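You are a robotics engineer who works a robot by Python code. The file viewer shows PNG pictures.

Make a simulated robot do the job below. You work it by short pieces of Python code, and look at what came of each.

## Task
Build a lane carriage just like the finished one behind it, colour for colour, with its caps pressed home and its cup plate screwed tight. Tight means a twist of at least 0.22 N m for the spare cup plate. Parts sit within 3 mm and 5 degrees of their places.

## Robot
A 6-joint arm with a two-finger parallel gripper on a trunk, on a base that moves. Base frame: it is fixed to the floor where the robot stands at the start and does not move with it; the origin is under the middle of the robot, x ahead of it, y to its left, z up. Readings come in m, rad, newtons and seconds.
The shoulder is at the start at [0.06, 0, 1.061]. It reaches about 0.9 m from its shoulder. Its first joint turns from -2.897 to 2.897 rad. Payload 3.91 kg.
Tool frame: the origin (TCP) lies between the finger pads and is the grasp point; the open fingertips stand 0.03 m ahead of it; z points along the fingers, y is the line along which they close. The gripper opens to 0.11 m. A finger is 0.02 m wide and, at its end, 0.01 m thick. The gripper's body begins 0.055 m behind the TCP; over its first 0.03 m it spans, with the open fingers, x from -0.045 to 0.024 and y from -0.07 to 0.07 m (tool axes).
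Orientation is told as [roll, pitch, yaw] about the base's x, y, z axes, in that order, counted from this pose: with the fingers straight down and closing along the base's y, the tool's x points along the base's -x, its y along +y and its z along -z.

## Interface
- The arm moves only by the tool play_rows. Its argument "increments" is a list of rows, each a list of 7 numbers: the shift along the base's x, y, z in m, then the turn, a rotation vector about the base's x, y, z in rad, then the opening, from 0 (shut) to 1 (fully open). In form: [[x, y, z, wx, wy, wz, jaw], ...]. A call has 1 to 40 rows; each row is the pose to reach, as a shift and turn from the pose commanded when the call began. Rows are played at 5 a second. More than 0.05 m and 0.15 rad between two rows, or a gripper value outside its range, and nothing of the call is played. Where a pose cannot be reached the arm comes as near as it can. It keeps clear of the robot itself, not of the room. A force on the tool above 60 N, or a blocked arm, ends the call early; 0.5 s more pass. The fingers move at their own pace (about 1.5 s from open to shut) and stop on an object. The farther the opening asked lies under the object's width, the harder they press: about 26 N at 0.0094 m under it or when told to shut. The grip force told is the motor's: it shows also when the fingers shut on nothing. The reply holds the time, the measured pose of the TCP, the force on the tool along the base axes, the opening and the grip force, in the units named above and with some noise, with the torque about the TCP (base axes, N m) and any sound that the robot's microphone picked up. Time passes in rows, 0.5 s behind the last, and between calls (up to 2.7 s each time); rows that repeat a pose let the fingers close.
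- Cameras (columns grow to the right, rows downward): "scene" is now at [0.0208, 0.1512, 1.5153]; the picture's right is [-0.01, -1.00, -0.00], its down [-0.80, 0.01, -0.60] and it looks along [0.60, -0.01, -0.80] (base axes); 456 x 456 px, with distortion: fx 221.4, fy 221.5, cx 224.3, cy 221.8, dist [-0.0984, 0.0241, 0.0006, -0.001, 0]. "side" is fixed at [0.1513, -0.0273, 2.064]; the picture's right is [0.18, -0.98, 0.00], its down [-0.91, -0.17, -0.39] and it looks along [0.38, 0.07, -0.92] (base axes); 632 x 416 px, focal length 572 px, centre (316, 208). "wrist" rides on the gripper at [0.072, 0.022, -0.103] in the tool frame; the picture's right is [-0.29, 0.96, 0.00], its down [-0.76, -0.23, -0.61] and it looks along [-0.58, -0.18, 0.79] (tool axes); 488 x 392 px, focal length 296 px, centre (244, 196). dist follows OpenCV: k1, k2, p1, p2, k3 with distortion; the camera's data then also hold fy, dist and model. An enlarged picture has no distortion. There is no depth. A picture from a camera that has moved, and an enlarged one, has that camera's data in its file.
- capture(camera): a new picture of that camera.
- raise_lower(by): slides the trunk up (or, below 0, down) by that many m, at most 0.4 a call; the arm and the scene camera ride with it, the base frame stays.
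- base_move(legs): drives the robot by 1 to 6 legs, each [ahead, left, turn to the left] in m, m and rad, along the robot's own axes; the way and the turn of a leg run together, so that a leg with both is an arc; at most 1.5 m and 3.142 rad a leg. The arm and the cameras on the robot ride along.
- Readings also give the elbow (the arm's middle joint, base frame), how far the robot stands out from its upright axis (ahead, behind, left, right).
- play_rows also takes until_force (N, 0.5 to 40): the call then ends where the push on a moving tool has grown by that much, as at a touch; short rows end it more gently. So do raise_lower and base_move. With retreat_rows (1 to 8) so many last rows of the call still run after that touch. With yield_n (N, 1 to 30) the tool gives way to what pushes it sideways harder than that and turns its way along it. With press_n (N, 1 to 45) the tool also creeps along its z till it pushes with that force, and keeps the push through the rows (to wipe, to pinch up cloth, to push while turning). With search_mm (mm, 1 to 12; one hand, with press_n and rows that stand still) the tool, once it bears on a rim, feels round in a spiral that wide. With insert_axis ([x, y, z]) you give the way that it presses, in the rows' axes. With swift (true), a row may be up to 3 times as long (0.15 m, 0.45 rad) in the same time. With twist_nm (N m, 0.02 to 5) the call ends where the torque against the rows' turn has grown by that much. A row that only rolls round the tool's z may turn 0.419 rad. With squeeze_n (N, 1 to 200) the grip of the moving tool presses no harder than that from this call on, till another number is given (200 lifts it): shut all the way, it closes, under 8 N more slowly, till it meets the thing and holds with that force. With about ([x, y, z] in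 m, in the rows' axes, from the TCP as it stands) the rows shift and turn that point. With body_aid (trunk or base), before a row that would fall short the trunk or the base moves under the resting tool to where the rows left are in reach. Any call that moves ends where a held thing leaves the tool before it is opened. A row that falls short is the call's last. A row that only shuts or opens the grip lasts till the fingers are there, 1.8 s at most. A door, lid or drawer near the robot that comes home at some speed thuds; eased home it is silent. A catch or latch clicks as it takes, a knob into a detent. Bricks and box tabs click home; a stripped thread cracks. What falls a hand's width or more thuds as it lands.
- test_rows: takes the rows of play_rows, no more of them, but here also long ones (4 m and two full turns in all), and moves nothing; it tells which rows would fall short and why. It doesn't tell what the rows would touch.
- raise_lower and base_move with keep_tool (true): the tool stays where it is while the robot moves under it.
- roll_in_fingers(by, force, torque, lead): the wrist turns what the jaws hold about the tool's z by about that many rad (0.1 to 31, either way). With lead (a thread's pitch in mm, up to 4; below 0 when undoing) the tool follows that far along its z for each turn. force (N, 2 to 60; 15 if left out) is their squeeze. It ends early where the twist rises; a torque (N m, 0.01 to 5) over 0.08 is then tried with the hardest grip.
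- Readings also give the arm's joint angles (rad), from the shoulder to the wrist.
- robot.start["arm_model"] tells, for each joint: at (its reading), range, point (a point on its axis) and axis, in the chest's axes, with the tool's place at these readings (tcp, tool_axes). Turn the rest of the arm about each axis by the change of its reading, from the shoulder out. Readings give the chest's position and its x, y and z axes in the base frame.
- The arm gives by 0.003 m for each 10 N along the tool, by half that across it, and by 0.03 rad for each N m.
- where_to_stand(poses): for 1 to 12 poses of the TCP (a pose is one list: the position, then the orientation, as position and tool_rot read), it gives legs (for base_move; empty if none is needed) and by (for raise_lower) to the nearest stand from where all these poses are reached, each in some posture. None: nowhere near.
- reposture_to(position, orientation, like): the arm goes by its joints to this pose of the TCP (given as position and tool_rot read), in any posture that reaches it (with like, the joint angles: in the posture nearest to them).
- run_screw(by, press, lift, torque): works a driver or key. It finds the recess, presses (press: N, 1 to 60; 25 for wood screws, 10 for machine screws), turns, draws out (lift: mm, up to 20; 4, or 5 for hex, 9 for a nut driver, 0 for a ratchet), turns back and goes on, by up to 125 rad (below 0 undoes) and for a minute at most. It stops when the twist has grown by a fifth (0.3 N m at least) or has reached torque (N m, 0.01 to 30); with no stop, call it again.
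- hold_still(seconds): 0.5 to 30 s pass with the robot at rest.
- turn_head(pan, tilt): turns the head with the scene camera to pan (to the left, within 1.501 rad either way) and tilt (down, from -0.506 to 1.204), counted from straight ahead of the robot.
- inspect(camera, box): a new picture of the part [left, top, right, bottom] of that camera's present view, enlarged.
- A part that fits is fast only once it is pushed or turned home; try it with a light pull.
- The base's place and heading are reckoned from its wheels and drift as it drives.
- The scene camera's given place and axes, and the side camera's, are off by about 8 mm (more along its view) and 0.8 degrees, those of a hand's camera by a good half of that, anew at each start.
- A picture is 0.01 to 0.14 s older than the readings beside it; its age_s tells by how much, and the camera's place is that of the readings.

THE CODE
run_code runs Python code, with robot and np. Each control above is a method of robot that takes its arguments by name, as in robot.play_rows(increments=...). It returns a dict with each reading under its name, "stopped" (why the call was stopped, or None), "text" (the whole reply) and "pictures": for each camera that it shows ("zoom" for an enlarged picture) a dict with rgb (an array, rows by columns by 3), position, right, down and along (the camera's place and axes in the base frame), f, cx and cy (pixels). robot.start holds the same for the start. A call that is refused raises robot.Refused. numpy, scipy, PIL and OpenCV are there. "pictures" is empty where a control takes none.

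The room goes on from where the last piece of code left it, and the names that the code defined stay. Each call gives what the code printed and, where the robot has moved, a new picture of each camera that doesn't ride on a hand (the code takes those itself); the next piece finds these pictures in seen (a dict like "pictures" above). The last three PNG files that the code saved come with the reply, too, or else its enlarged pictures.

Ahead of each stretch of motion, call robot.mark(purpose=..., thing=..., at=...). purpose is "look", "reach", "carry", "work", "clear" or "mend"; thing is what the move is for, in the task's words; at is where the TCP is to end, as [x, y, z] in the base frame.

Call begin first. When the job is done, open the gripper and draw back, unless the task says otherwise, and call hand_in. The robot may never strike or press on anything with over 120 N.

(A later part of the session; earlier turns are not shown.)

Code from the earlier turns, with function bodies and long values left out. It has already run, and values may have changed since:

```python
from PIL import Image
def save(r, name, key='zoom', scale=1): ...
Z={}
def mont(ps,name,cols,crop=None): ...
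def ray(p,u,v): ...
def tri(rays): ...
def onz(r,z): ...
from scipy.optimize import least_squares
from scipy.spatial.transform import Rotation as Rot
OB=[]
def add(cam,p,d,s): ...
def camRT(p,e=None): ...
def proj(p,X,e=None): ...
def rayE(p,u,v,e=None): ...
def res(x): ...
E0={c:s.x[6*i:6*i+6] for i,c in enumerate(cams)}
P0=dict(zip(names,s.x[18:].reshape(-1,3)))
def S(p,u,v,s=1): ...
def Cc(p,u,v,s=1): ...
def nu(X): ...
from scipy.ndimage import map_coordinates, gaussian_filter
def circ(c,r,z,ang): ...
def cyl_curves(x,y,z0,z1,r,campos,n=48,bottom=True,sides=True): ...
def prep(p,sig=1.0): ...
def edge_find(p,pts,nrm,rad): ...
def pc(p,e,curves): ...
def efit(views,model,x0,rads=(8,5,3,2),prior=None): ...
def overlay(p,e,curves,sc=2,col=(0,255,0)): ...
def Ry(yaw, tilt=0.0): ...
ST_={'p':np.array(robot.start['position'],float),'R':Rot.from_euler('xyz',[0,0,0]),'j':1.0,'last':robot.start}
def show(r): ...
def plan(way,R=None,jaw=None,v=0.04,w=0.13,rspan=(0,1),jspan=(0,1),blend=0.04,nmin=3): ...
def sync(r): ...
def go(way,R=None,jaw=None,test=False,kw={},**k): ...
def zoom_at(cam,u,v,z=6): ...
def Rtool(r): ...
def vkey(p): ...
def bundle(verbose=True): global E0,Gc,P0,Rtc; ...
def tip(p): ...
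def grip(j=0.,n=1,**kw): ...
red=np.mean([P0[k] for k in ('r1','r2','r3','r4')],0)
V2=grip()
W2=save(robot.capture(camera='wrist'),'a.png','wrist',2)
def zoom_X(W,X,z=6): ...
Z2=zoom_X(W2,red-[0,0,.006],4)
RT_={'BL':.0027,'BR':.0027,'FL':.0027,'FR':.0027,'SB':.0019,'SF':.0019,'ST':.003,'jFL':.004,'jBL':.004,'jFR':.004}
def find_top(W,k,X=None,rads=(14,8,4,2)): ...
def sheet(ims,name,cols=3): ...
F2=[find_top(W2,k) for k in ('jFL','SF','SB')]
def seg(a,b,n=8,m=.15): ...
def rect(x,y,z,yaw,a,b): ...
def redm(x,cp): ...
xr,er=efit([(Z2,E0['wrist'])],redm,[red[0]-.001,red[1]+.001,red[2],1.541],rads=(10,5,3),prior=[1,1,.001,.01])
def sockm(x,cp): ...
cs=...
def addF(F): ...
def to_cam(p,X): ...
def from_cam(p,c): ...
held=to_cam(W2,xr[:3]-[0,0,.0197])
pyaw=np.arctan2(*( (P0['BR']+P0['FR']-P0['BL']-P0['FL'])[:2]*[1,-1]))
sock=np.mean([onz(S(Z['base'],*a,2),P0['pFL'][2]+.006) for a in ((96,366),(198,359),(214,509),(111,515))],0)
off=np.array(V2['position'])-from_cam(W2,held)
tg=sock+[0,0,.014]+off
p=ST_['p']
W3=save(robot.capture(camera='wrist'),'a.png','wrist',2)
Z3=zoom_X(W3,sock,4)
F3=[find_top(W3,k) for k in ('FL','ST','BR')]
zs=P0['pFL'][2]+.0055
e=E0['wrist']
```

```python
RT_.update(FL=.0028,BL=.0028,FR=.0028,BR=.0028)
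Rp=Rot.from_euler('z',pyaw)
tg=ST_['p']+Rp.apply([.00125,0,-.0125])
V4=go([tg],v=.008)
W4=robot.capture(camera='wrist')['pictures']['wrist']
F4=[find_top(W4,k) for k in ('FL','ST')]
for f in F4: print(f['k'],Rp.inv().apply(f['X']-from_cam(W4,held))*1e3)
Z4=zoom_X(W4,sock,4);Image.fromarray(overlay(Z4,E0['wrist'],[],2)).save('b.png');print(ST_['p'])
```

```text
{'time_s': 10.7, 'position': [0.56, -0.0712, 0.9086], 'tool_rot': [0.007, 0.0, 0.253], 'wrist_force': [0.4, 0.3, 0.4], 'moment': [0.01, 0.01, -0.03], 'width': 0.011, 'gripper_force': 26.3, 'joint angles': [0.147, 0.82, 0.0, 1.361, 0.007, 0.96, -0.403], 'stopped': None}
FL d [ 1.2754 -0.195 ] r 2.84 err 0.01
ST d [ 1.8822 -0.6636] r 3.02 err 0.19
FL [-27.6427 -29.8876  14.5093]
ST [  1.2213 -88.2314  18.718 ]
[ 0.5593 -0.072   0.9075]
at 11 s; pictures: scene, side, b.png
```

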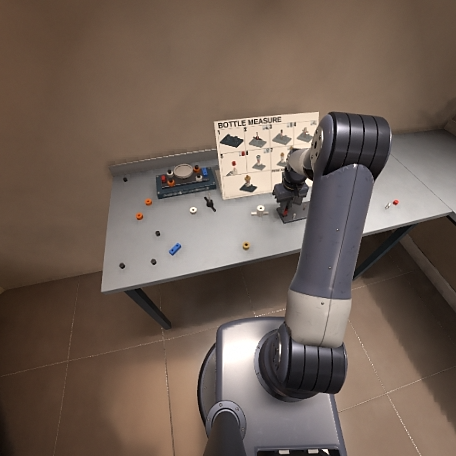

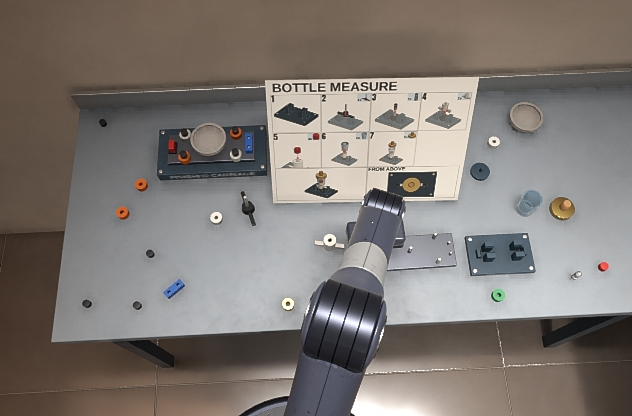

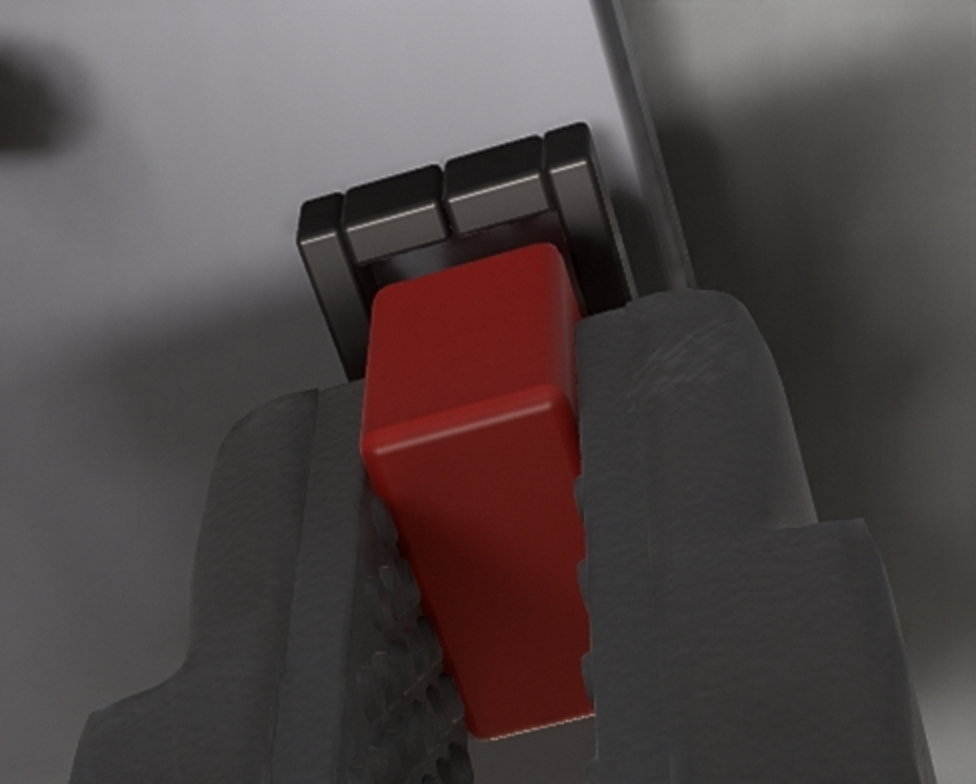

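```python
def loc(F,P=None,sy=.002,st=.003):
    # correction (world shift, world rotvec about the camera) that brings the seen pins onto the map
    P=P0 if P is None else P
    R,t=camRT(F[0]['p'],E0['wrist'])
    def f(x):
        Rr=Rot.from_rotvec(x[3:]).as_matrix()@R;r=[]
        for q in F:
            c=(P[q['k']]-t-x[:3])@Rr;p=q['p']
            r+=list((np.array([p['cx'],p['cy']])+p['f']*c[:2]/c[2]-q['uv'])/1.2)
        return np.r_[r,x/[st,st,.0015,.0015,.0015,sy]]
    s=least_squares(f,np.zeros(6),x_scale=.001);print('loc',s.x*1e3,'res',s.fun[:-6].round(1))
    return Rot.from_rotvec(s.x[3:]).as_matrix()@R,t+s.x[:3]
sock=P0['ST']+Rp.apply([0.0001,.0866,-.0225])
for F in (F3,F4):
    R,t=loc(F);print(Rp.inv().apply(sock-(t+R@held))*1e3)
for px in [(298,243),(591,157),(357,266),(557,208)]:
    d=R@np.array([(px[0]/2-Z4['cx'])/Z4['f'],(px[1]/2-Z4['cy'])/Z4['f'],1]);print(Rp.inv().apply(onz((t,d),sock[2])-(t+R@held))*1e3)
```

```text
loc [ 0.2522 -0.0939  0.3198 -0.162  -0.1524  0.2881] res [-0.1  0.   0.1 -0.2 -0.   0.2]
[  1.382   -0.2779 -15.0246]
loc [-0.702  -0.1513 -1.1788  0.2264  0.1928 -1.1097] res [ 0.2  0.3 -0.2 -0.4]
[ 0.4223 -0.5044 -2.5886]
[-13.8386  -9.8033  -2.5886]
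[-14.0044   9.2218  -2.5886]
[-11.3052  -6.77    -2.5886]
[-11.4149   6.3331  -2.5886]
at 11 s; pictures: none, as the robot has not moved
```

```python
p=ST_['p'];c=Rp.apply([.0004,-.00035,0])
robot.mark(purpose='work',thing='red block',at=(p+c-[0,0,.0085]).tolist())
V5=go([p+c-[0,0,.001],p+c-[0,0,.013]],v=.002,blend=.0005,kw=dict(until_force=10))
def wrist():return robot.capture(camera='wrist')['pictures']['wrist']
W5=wrist()
F5=[find_top(W5,k) for k in ('FL','ST')]
R,t=loc(F5);print(Rp.inv().apply(sock-(t+R@held))*1e3)
Z5=zoom_X(W5,sock,4);Image.fromarray(overlay(Z5,E0['wrist'],[],2)).save('b.png')
```

```text
time_s: 12.7
position: [0.561, -0.072, 0.903]
tool_rot: [0.003, 0.001, 0.253]
wrist_force: [-0.1, -0.6, 0.0]
moment: [0.0, -0.02, 0.0]
width: 0.011
gripper_force: 26.1
joint angles: [0.145, 0.829, 0.0, 1.361, 0.003, 0.951, -0.4]
elbow: [0.3042, -0.0372, 1.3301]
joints allow a turn about the tool's z of: [3.316, -2.618]
trunk travel left (down, up): [-0.501, 0.089]
robot x, y, heading: [-0.0006, -0.0003, 0.002]
stands out: [0.609, 0.296, 0.296, 0.296]
chest position: [0.0017, 0.0002, 1.0611]
chest axes: [[1.0, 0.0, -0.001], [0.0, 1.0, -0.0002], [0.001, 0.0002, 1.0]]
head pan, tilt: [-0.014, 0.923]
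stopped in row 7: the force on the tool changed by as much as was asked; the commanded pose now lies on the row's line, as far along as the tool got
FL d [1.5633 0.1181] r 2.83 err 0.07
ST d [ 2.0673 -0.3174] r 3.02 err 0.19
loc [-1.0645 -0.4352 -1.0074  0.1615  0.1683 -0.7147] res [ 0.1  0.2 -0.1 -0.3]
[-0.3135 -0.4208  1.7314]
at 13 s; pictures: scene, side, b.png
```

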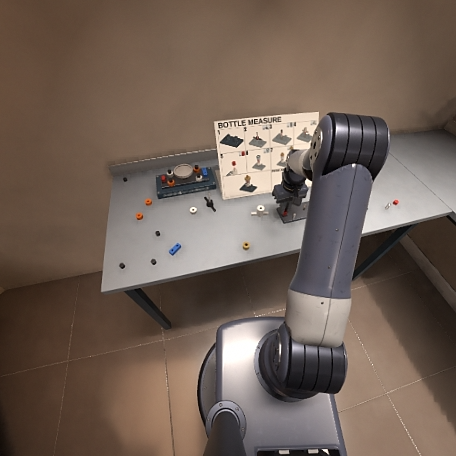

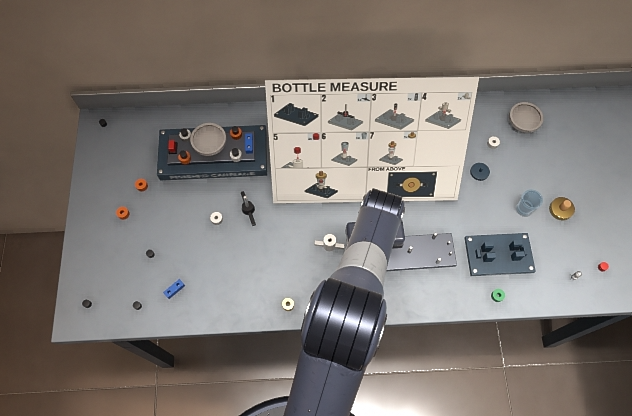

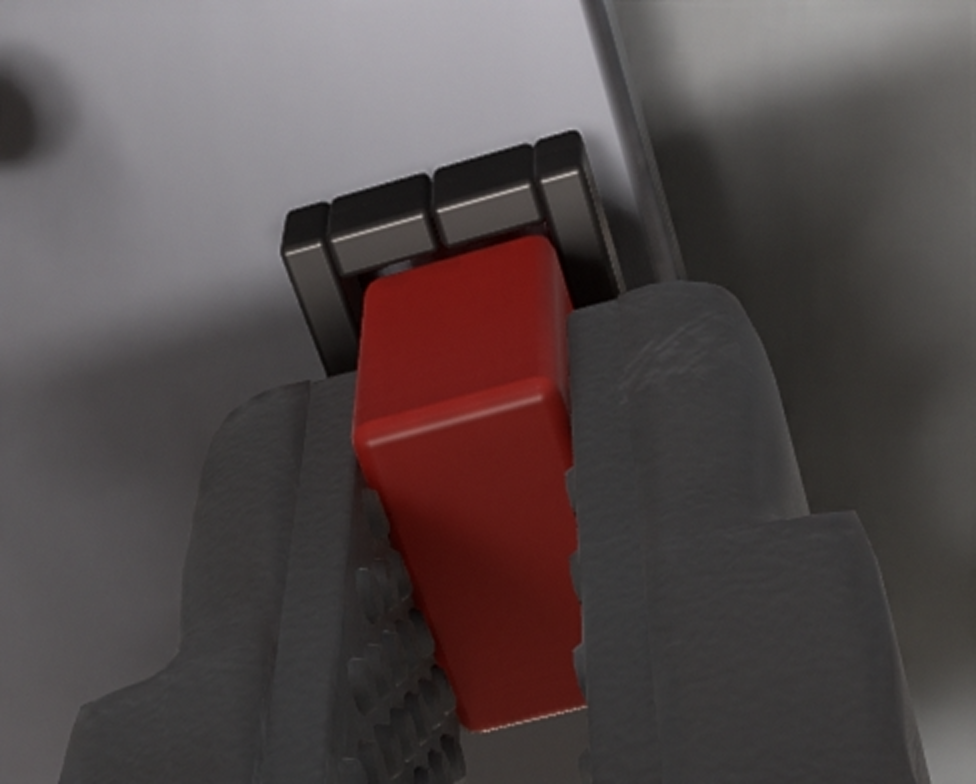

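```python
sc=seen['scene']
def scene_uv(X,sc=None):
    sc=robot.capture(camera='scene')['pictures']['scene'] if sc is None else sc
    R,t=camRT(sc,E0['scene']);c=(np.asarray(X)-t)@R;x,y=c[:2]/c[2];r2=x*x+y*y;k=1-.0984*r2+.0241*r2*r2
    return 224.3+221.4*x*k,221.8+221.5*y*k
a=zoom_at('scene',*scene_uv(sock),20);b=zoom_X(W5,sock+Rp.apply([-.008,0,0]),8)
Image.fromarray(overlay(a,None,[],2)).save('a.png');Image.fromarray(np.clip(overlay(b,None,[],3)*1.8,0,255).astype(np.uint8)).save('b.png');Z5b=b
```

```text
at 13 s; pictures: a.png, b.png
```

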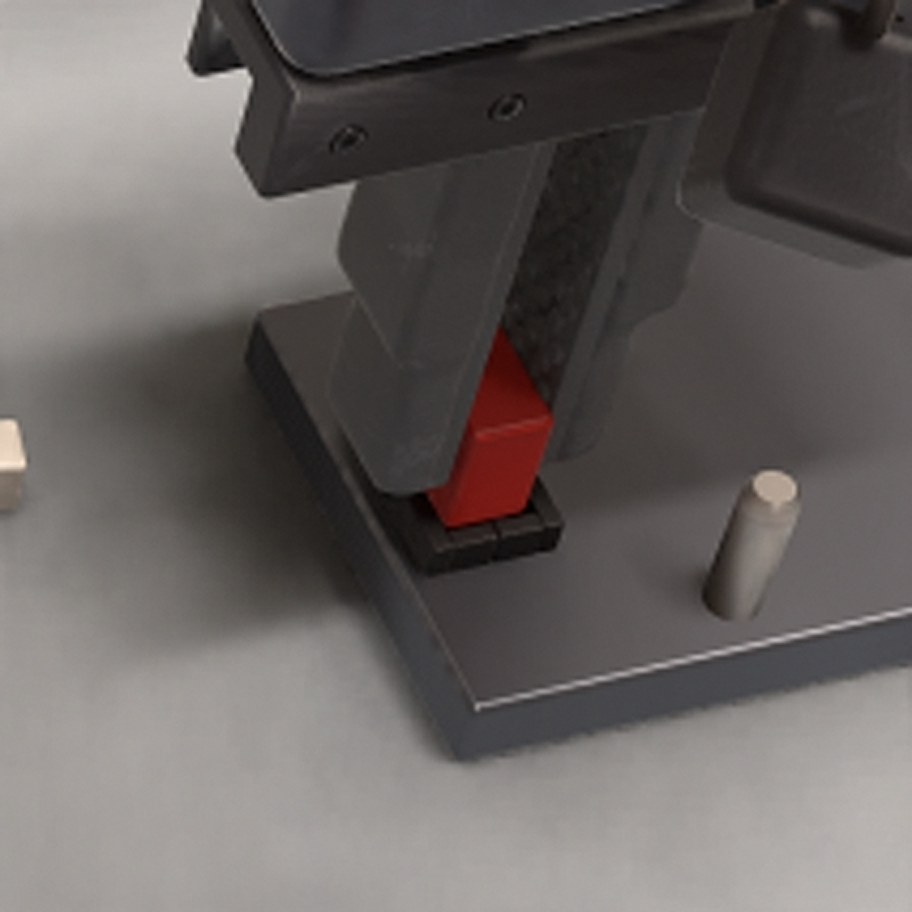

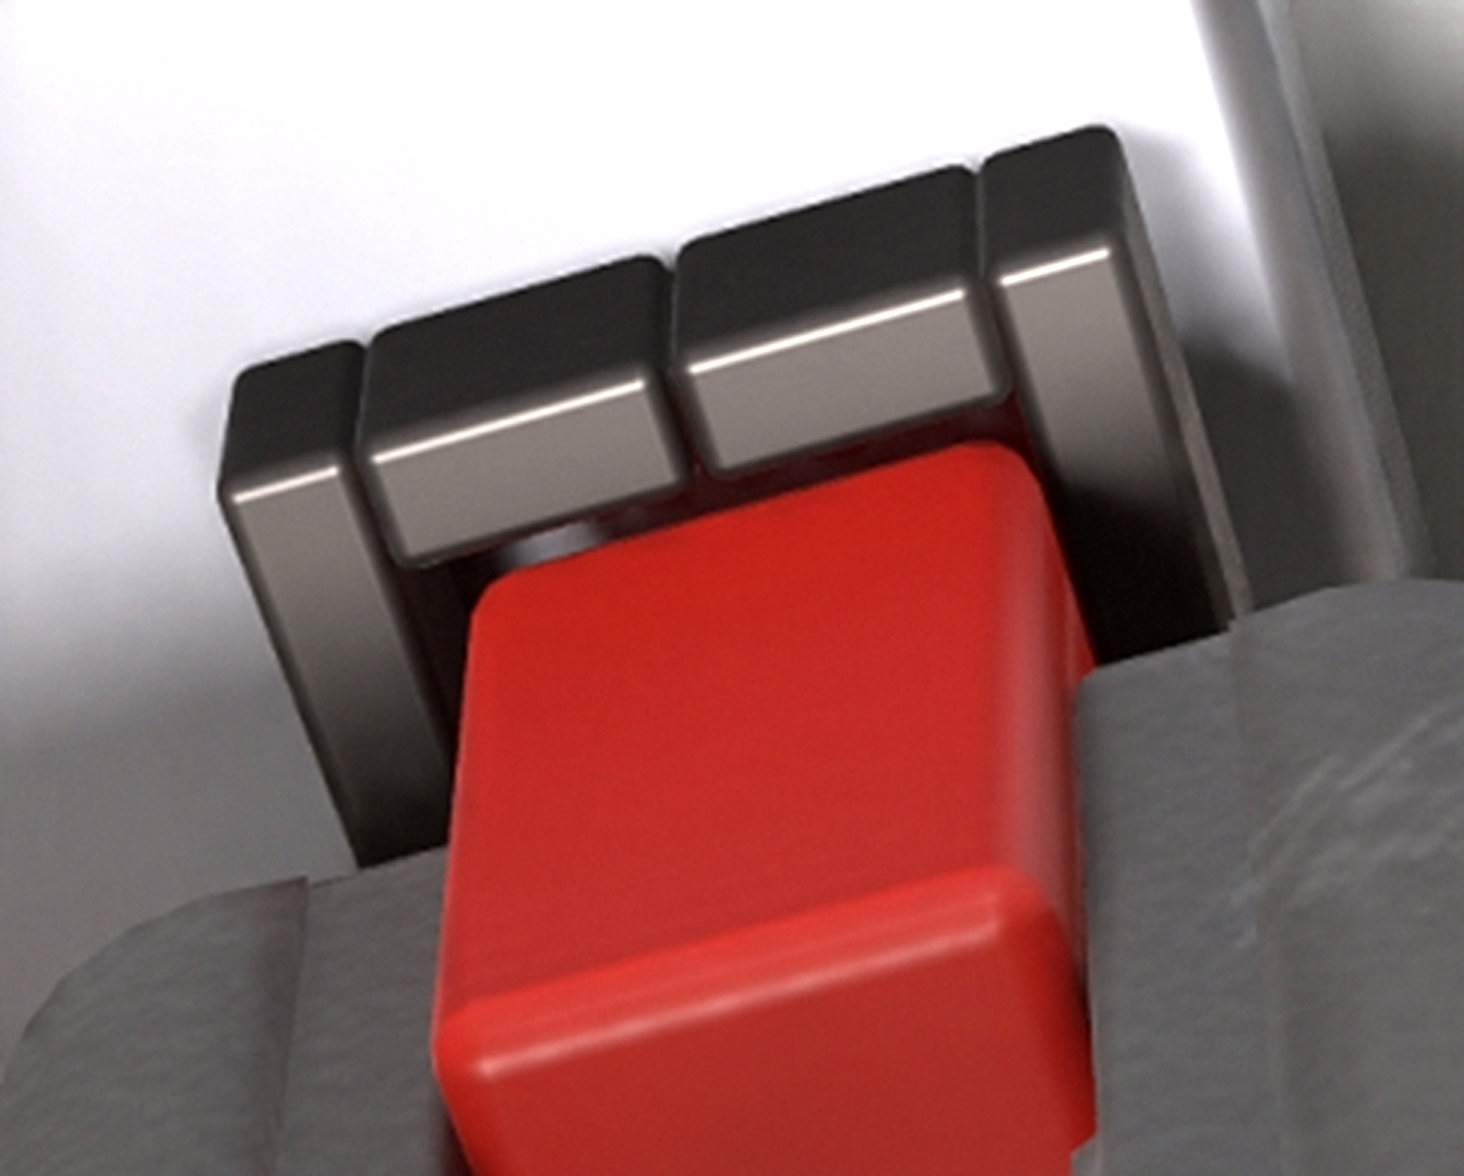

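```python
def rows_(rows,**kw):
    rows=np.array(rows,float)
    if rows.shape[1]==3: rows=np.c_[rows,np.zeros((len(rows),3)),np.full(len(rows),ST_['j'])]
    r=robot.play_rows(increments=rows.tolist(),**kw)
    ST_['p']=ST_['p']+rows[-1,:3];ST_['R']=Rot.from_rotvec(rows[-1,3:6])*ST_['R'];ST_['j']=rows[-1,6];ST_['last']=r
    show(r);print([l for l in r['text'].split('\n')[15:]])
    if r['stopped'] or 'press_n' in kw: sync(r)
    return r
c=Rp.apply([-.0002,-.0006,0])
V6=rows_([c,c-[0,0,.001],c-[0,0,.003],c-[0,0,.005],c-[0,0,.007],c-[0,0,.009]])
W6=wrist()
F6=[find_top(W6,k) for k in ('FL','ST')]
R,t=loc(F6);print(Rp.inv().apply(sock-(t+R@held))*1e3)
Z6=zoom_X(W6,sock,4);Image.fromarray(overlay(Z6,E0['wrist'],[],2)).save('b.png')
```

```text
{'time_s': 14.0, 'position': [0.5604, -0.0729, 0.8984], 'tool_rot': [0.002, -0.003, 0.253], 'wrist_force': [1.8, 0.0, 5.5], 'moment': [-0.06, 0.03, -0.05], 'width': 0.011, 'gripper_force': 26.1, 'joint angles': [0.147, 0.838, 0.0, 1.367, 0.003, 0.934, -0.401], 'stopped': None}
['head pan, tilt: [-0.014, 0.923]']
FL d [0.5286 0.5101] r 2.83 err 0.03
ST d [1.0411 0.1783] r 3.01 err 0.05
loc [-0.0838 -0.751  -0.822   0.2006  0.1483 -1.3164] res [ 0.2  0.3 -0.3 -0.4]
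[0.0969 0.8148 6.9937]
at 14 s; pictures: scene, side, b.png
```

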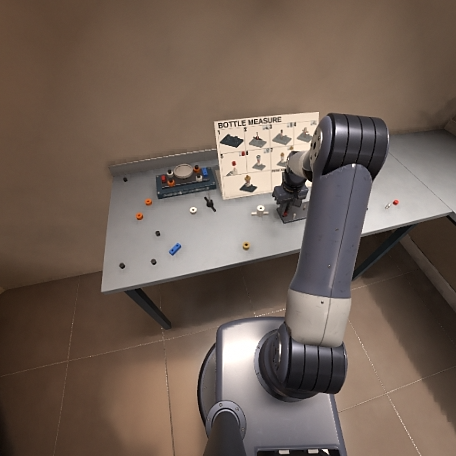

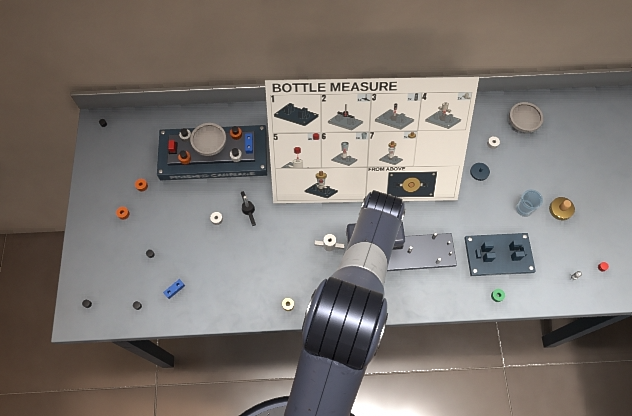

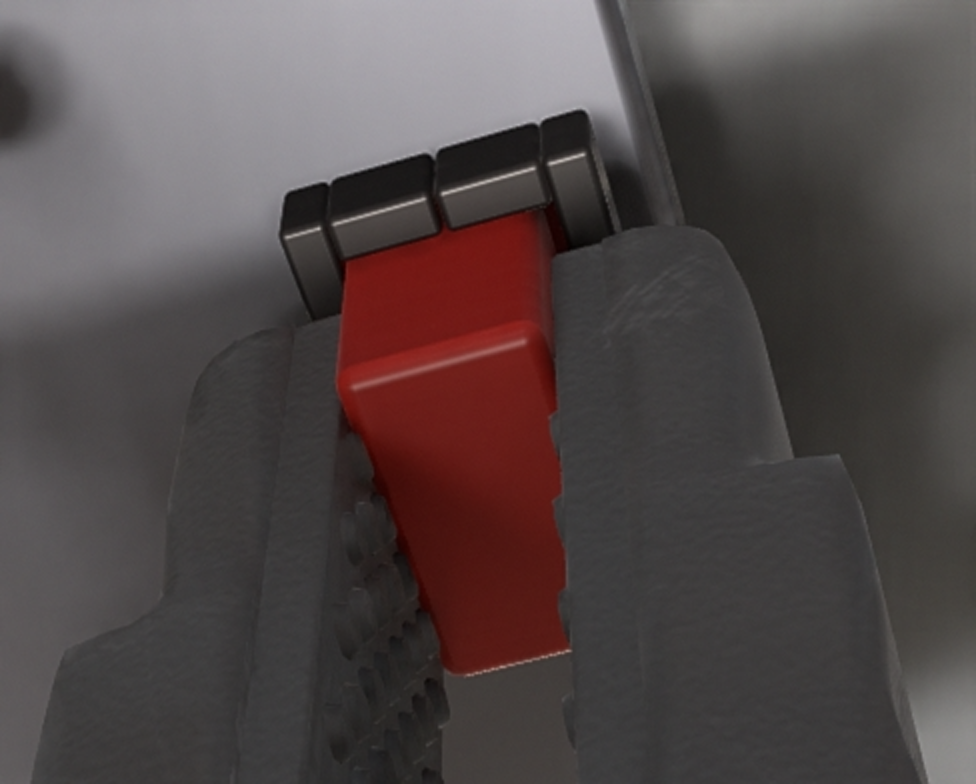

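```python
OFF=np.array([.0003,.0036,.0238])
sync(V6)
robot.mark(purpose='clear',thing='red block',at=(ST_['p']+[0,0,.06]).tolist())
r=grip(0.026/.11);sync(r)
b=P0['brass'];tg=b+OFF+[0,0,.022]
robot.mark(purpose='reach',thing='brass spacer',at=(b+OFF-[0,0,.013]).tolist())
p=ST_['p']
V7=go([[p[0],p[1],0.97],[tg[0],tg[1],0.97],tg],Ry(pyaw),0.042/.11,jspan=(.2,.7),blend=.04)
W7=save(robot.capture(camera='wrist'),'a.png','wrist',2)
def ring_search(p,X,r,span=70):
    e=E0['wrist'];g=prep(p,2.0);gy,gx=np.gradient(g,axis=(0,1))
    q,n=pc(p,e,r(X))
    d=np.arange(-span,span+1,2.);DX,DY=np.meshgrid(d,d);xy=q[None,None]+np.stack([DX,DY],-1)[:,:,None,:]-.5
    sc=np.sqrt(sum((map_coordinates(gx[...,c],[xy[...,1],xy[...,0]],order=1)*n[:,0]+map_coordinates(gy[...,c],[xy[...,1],xy[...,0]],order=1)*n[:,1])**2 for c in range(3)))
    sc=np.sqrt(sc).mean(-1);i=np.unravel_index(sc.argmax(),sc.shape)
    return onz(rayE(p,*(proj(p,X,e)+[DX[i],DY[i]]),e),X[2])
def find_cyl(W,X,r,h,z=4,span=70,name='b.png'):
    e=E0['wrist'];p=zoom_X(W,X-[0,0,h/2],z);cp=camRT(p,e)[1]
    m=lambda x,cp:cyl_curves(x[0],x[1],x[2]-h,x[2],r,cp)
    X1=ring_search(p,X,lambda X:m(X,cp),span)
    x,er=efit([(p,e)],m,X1,rads=(6,4,3,2))
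    print('cyl',x,'d',(x-X)*1e3,'err',round(er,2),'rel tip',(x-tip(W))*1e3)
    Image.fromarray(overlay(p,e,m(x,cp),2)).save(name);return x
xb=find_cyl(W7,b,.012,.018);print(ST_['p'])
```

```text
{'time_s': 15.0, 'position': [0.5594, -0.074, 0.8984], 'tool_rot': [0.0, -0.001, 0.253], 'wrist_force': [0.2, 0.5, 0.6], 'moment': [-0.01, 0.01, -0.04], 'width': 0.026, 'gripper_force': 0.1, 'joint angles': [0.148, 0.838, 0.0, 1.367, 0.002, 0.935, -0.401], 'stopped': None}
{'time_s': 18.2, 'position': [0.4176, 0.0832, 0.9164], 'tool_rot': [-0.003, 0.0, 0.253], 'wrist_force': [-0.8, -0.2, -0.5], 'moment': [0.01, 0.0, -0.02], 'width': 0.041, 'gripper_force': 0.1, 'joint angles': [-0.227, 0.539, 0.0, 1.857, -0.005, 0.744, -0.023], 'stopped': None}
a.png (976, 784) {'position': array([0.3444, 0.0843, 1.0177]), 'right': array([ 0.039 ,  0.9992, -0.0038]), 'down': array([ 0.7922, -0.0286,  0.6096]), 'along': array([ 0.609 , -0.0267, -0.7927]), 'f': 296.3, 'cx': 244.0, 'cy': 196.0, 'age_s': 0.09}
cyl [0.4215 0.0785 0.8709] d [ 2.7383  0.9731 -1.7436] err 0.03 rel tip [  2.3454  -2.4888 -20.4823]
[0.4191 0.0811 0.9185]
at 18 s; pictures: scene, side, a.png, b.png
```

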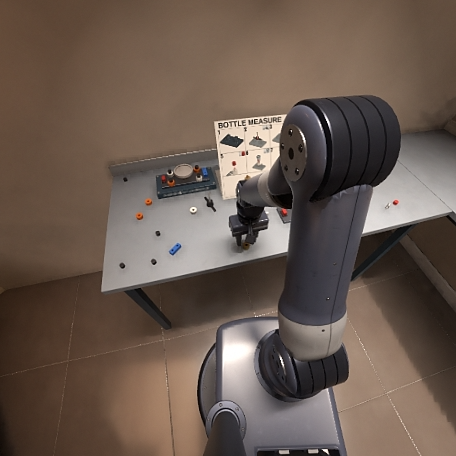

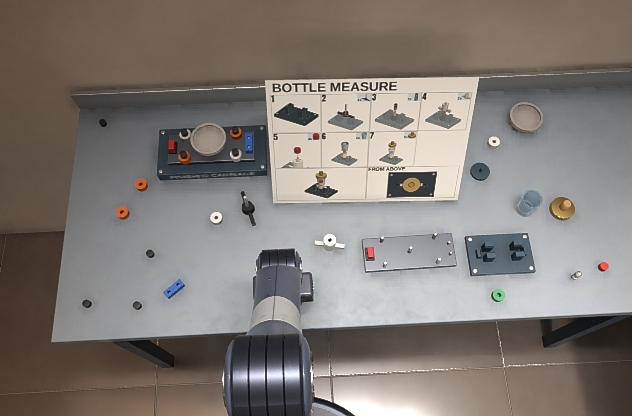

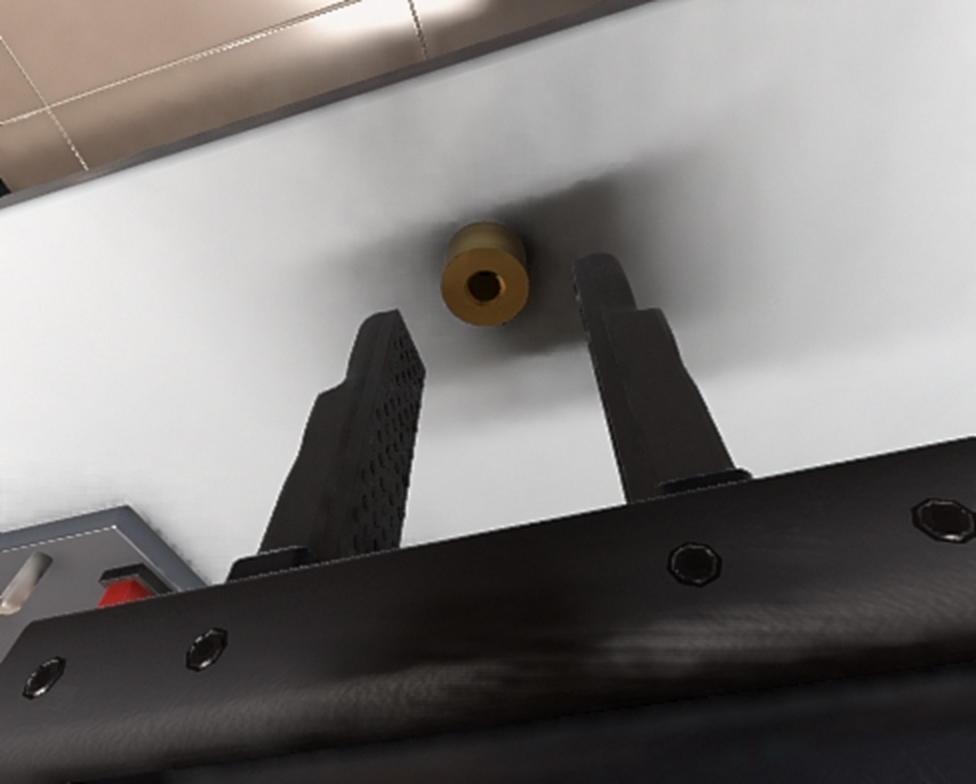

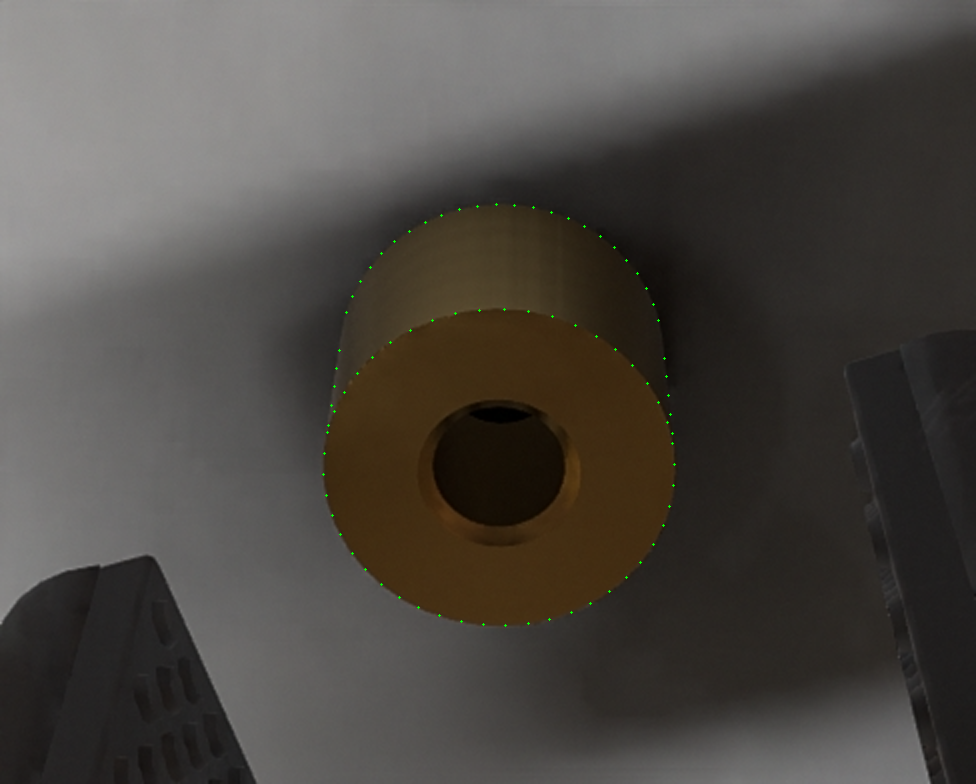

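```python
def pick(W,X,depth,R=None,jaw=None):
    d=X-[0,0,depth]-tip(W);tg=ST_['p']+d
    rows,end=plan([ST_['p']+d*[1,1,.5],tg],R,jaw,v=.014,blend=.008)
    last=rows[-1].copy();cl=last.copy();cl[6]=0
    r=robot.play_rows(increments=np.vstack([rows,last,cl]).tolist())
    ST_['p'],ST_['R'],ST_['j']=tg,end[1],0.;ST_['last']=r;show(r)
    if r['stopped']:print(r['text']);sync(r)
    return r
V8=pick(W7,xb,.012)
W8=wrist();xh=find_cyl(W8,tip(W8)+[0,0,.012],.012,.018,name='c.png')
assert 0.02<V8['width']<0.026
held=to_cam(W8,xh-[0,0,.018]);heldtop=to_cam(W8,xh)
tg=P0['ST']+[0,0,.012]+(tip(W8)-(xh-[0,0,.018]))+OFF
robot.mark(purpose='carry',thing='brass spacer',at=(tg-[0,0,.04]).tolist())
p=ST_['p']
V9=go([[p[0],p[1],0.965],[tg[0],tg[1],0.965],tg],blend=.04)
W9=save(robot.capture(camera='wrist'),'a.png','wrist',2)
xh=find_cyl(W9,from_cam(W9,heldtop),.012,.018,span=10);print(ST_['p'])
```

```text
{'time_s': 20.0, 'position': [0.4205, 0.0795, 0.8836], 'tool_rot': [-0.005, 0.002, 0.253], 'wrist_force': [0.2, -0.6, -0.7], 'moment': [0.02, 0.01, 0.0], 'width': 0.023, 'gripper_force': 25.9, 'joint angles': [-0.218, 0.625, 0.0, 1.862, -0.007, 0.654, -0.031], 'stopped': None}
cyl [0.4201 0.0787 0.8722] d [-0.6329 -0.4108  0.7715] err 0.24 rel tip [-0.6329 -0.4108 12.7715]
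{'time_s': 23.4, 'position': [0.5809, -0.1549, 0.933], 'tool_rot': [0.001, 0.001, 0.253], 'wrist_force': [0.0, -0.1, -1.5], 'moment': [-0.01, -0.03, -0.03], 'width': 0.0231, 'gripper_force': 25.8, 'joint angles': [0.29, 0.866, 0.0, 1.183, -0.002, 1.093, -0.543], 'stopped': None}
a.png (976, 784) {'position': array([ 0.5061, -0.152 ,  1.0374]), 'right': array([ 0.0412,  0.9992, -0.0008]), 'down': array([ 0.7945, -0.0324,  0.6064]), 'along': array([ 0.6059, -0.0257, -0.7951]), 'f': 296.3, 'cx': 244.0, 'cy': 196.0, 'age_s': 0.097}
cyl [ 0.5798 -0.1555  0.9234] d [ 0.0812  0.0164 -0.1676] err 0.21 rel tip [-0.5491 -0.4229 12.6031]
[ 0.5818 -0.1548  0.9354]
at 23 s; pictures: scene, side, c.png, a.png, b.png
```

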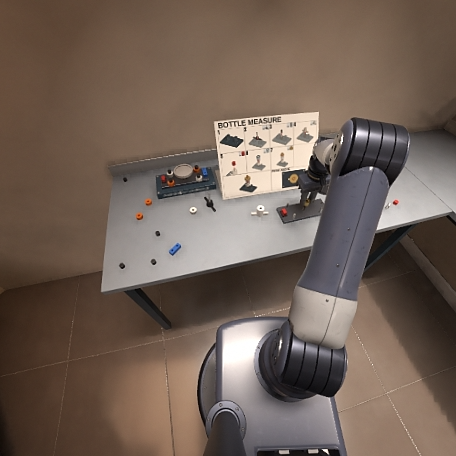

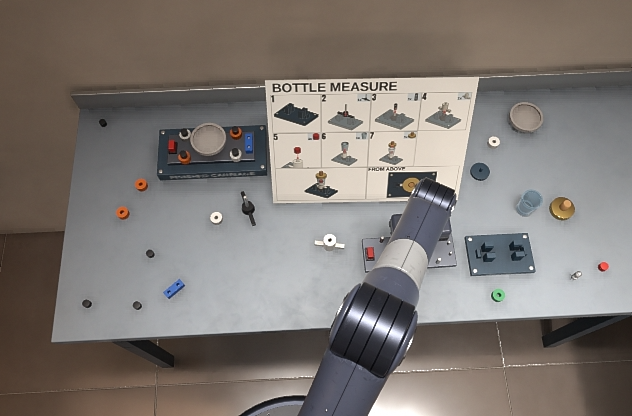

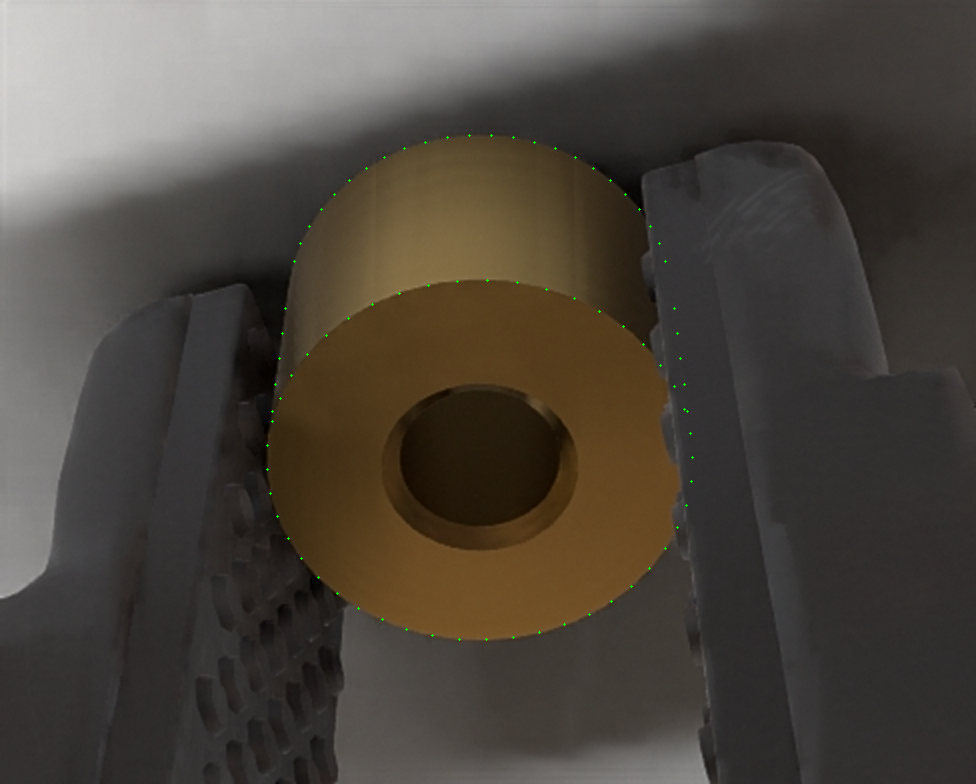

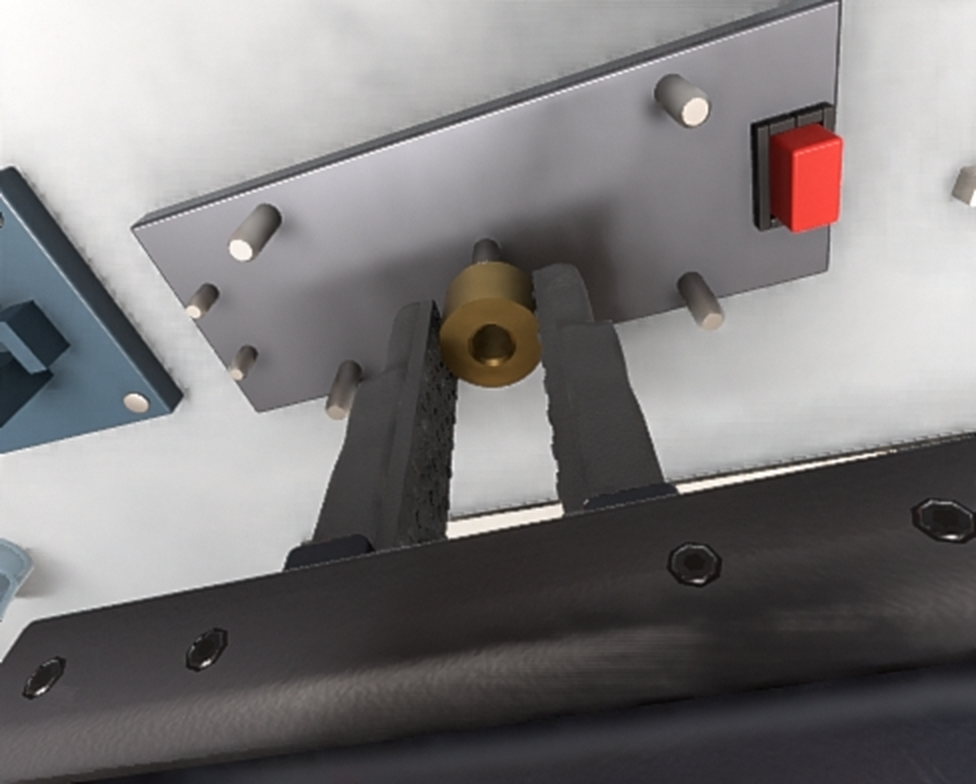

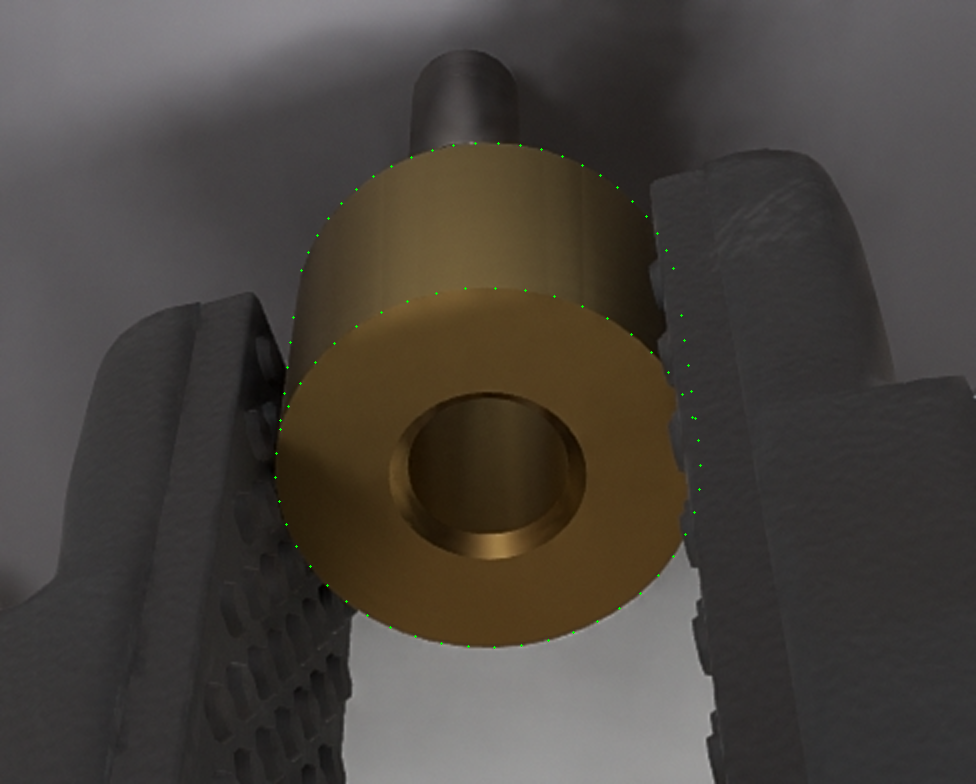

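```python
F9=[find_top(W9,k) for k in ('FL','FR','BL','BR','SF','SB')]
sheet([f['im'] for f in F9],'a.png')
R,t=loc(F9);print(Rp.inv().apply(P0['ST']-(t+R@held))*1e3)
```

```text
FL d [0.893  2.2874] r 2.85 err 0.1
FR d [1.2986 0.9519] r 2.84 err 0.03
BL d [1.4499 2.2642] r 2.85 err 0.15
BR d [1.9689 1.1366] r 2.84 err 0.08
SF d [1.5324 0.8114] r 2.04 err 0.1
SB d [1.7459 0.8603] r 2.04 err 0.16
loc [-0.5713 -1.7831 -1.5866  0.4894  0.0406 -0.4027] res [-0.8  0.2  0.3 -0.1  1.   0.3  0.2 -0.4 -0.4 -0.2 -0.1  0. ]
[ 1.2468 -1.948  -9.5975]
at 23 s; pictures: a.png
```

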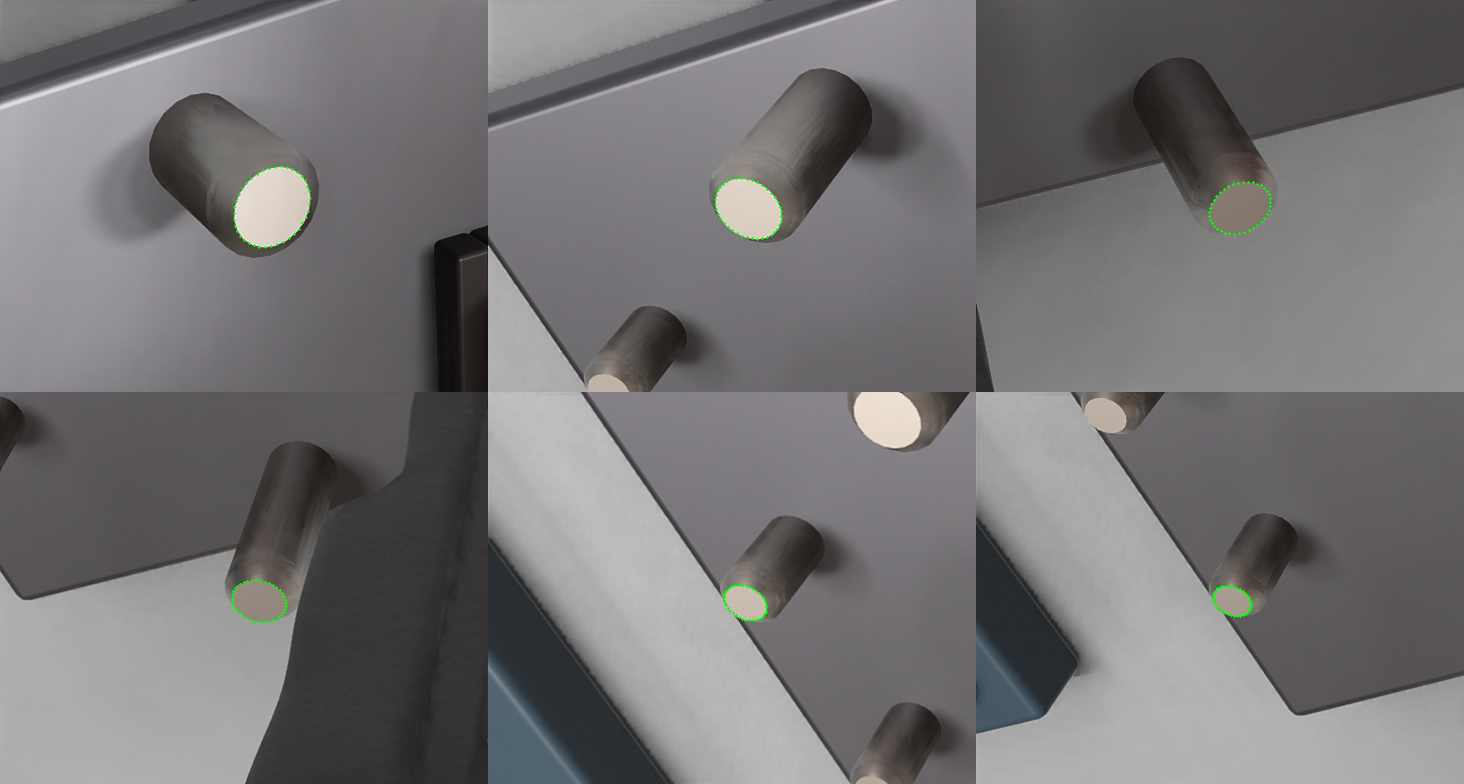

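```python
def place(d,depth,uf=8,step=.005):
    # d: offset from the held part's underside to the pin's top; depth: how far below the pin's top it goes
    z=[d[2]*.3,d[2]*.65]+list(np.linspace(d[2],d[2]-depth,int(np.ceil(depth/step))+1))
    rows=[[d[0]*(.7 if i==0 else 1),d[1]*(.7 if i==0 else 1),zz] for i,zz in enumerate(z)]
    return rows_(rows,until_force=uf)
d=P0['ST']-(t+R@held)
V10=place(d,.029)
W10=save(robot.capture(camera='wrist'),'a.png','wrist',2)
F10=[find_top(W10,k) for k in ('FL','FR','BL','SF')]
R,t=loc(F10);print(Rp.inv().apply(P0['ST']-(t+R@held))*1e3)
```

```text
{'time_s': 25.6, 'position': [0.5829, -0.1563, 0.8957], 'tool_rot': [-0.002, 0.006, 0.254], 'wrist_force': [-2.5, -3.3, 1.2], 'moment': [-0.1, 0.03, 0.0], 'width': 0.0231, 'gripper_force': 26.0, 'joint angles': [0.288, 0.932, 0.0, 1.189, -0.005, 1.023, -0.539], 'stopped': None}
['head pan, tilt: [-0.014, 0.923]']
a.png (976, 784) {'position': array([ 0.5088, -0.1526,  0.9975]), 'right': array([ 0.0402,  0.9991, -0.0034]), 'down': array([ 0.7947, -0.0299,  0.6062]), 'along': array([ 0.6056, -0.0272, -0.7953]), 'f': 296.3, 'cx': 244.0, 'cy': 196.0, 'age_s': 0.083}
FL d [0.6016 1.5285] r 2.78 err 0.21
FR d [0.5865 2.57  ] r 2.79 err 0.04
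BL d [0.065  1.3338] r 2.79 err 0.22
SF d [0.5042 2.8279] r 2.0 err 0.11
loc [-1.0299 -1.9418  1.016   0.4896 -0.2514 -1.6573] res [-0.7  0.6  0.3 -0.3  1.1 -0.1 -0.6 -0.4]
[-0.6318 -0.3027 27.6969]
at 26 s; pictures: scene, side, a.png
```

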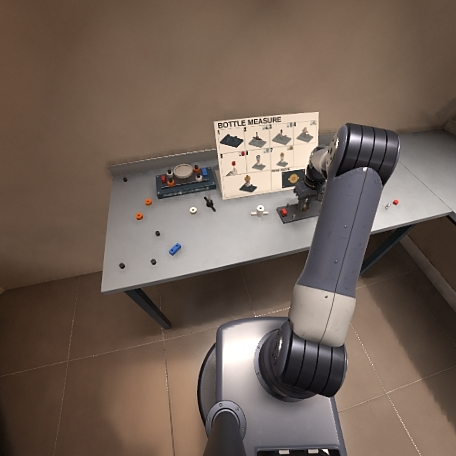

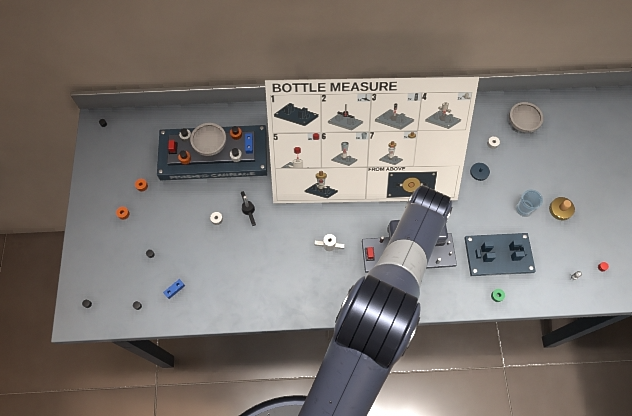

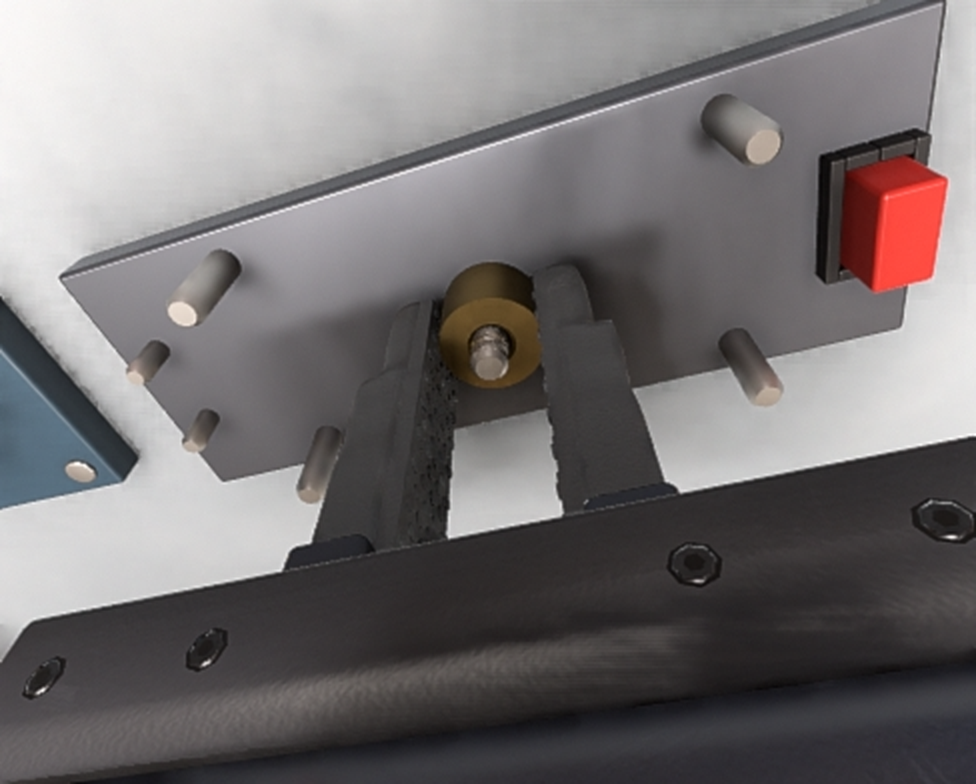

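```python
F10.append(find_top(W10,'ST'));Zst=F10[-1]['p'];Image.fromarray(overlay(Zst,None,[],3)).save('b.png')
addF(F9);addF(F10);bundle()
pyaw=np.arctan2(*( (P0['BR']+P0['FR']-P0['BL']-P0['FL'])[:2]*[1,-1]));Rp=Rot.from_euler('z',pyaw)
for k in ['FL','BL','FR','BR','SB','SF','pFL']:print(k,Rp.inv().apply(P0[k]-P0['ST'])*1e3)
print(P0['ST'],P0['w2'],P0['cup'])
sync(V10);p=ST_['p']
robot.mark(purpose='clear',thing='brass spacer',at=[p[0],p[1],1.0])
grip(0.036/.11)
go([[p[0],p[1],1.0]],jaw=.044/.11,jspan=(.4,1))
for x in (.70,.72,.74,.75):
    print(x,robot.test_rows(increments=[[x-p[0],-.088-p[1],.885-1.0,0,0,0,.5]])['text'])
```

```text
ST d [0.343  1.9387] r 2.95 err 0.26
rms 0.520959656869348 max 2.762880243970187 
Ew [-0.0023  0.      0.0019  0.0009  0.0018 -0.0048] [0.0006 0.0019 0.0024 0.0019 0.0018 0.0012] 
G [ 0.0014 -0.0177  0.1443] [0.0001 0.0001 0.0002] [-0.0001 -0.0209  0.1514] a 0.009608727005526365
tip in nominal tool [ 0.0009 -0.0004  0.024 ]
[[ 0.0002 -0.0003 -0.0001  0.0004  0.0004 -0.0001]
 [-0.0001 -0.0004  0.      0.0003 -0.0001  0.0002]
 [ 0.0001  0.0004  0.0001 -0.0003  0.0001 -0.0001]
 [ 0.001   0.0007  0.     -0.0007  0.0006 -0.0005]
 [-0.0006 -0.0008  0.0011  0.0004 -0.0001 -0.0002]
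 [-0.0007  0.0003 -0.0011 -0.     -0.0008  0.0004]]
[-1.3636 -0.8645 -1.1204  0.658   0.3289  1.0811  0.3903 -1.1841  2.1919 -1.3672  2.4396  0.3916 -2.7629  1.1939 -0.3913]
FL [-28.4597  57.9518  -4.0949]
BL [28.7546 58.0636 -4.1824]
FR [-28.399  -58.1117  -4.224 ]
BR [ 28.6939 -58.2019  -4.1513]
SB [ 12.147  -88.1675 -15.0876]
SF [-11.8411 -88.1434 -15.1371]
pFL [-36.6505  98.9492 -28.0778]
[ 0.5816 -0.1586  0.8938] [ 0.8921 -0.3238  0.8677] [ 0.9707 -0.3941  0.8756]
{'time_s': 26.1, 'position': [0.583, -0.155, 0.8956], 'tool_rot': [-0.003, 0.006, 0.254], 'wrist_force': [-0.6, 0.5, -1.0], 'moment': [0.02, -0.03, 0.01], 'width': 0.0357, 'gripper_force': 0.0, 'joint angles': [0.286, 0.932, 0.0, 1.189, -0.005, 1.023, -0.536], 'stopped': None}
{'time_s': 27.3, 'position': [0.5832, -0.156, 0.9986], 'tool_rot': [-0.005, 0.0, 0.253], 'wrist_force': [0.3, -0.5, 0.0], 'moment': [0.0, 0.0, 0.0], 'width': 0.0444, 'gripper_force': 0.0, 'joint angles': [0.29, 0.784, 0.0, 1.114, -0.003, 1.241, -0.543], 'stopped': None}
0.7 every row is in reach
0.72 every row is in reach
0.74 every row is in reach
0.75 every row is in reach
at 27 s; pictures: scene, side, b.png
```

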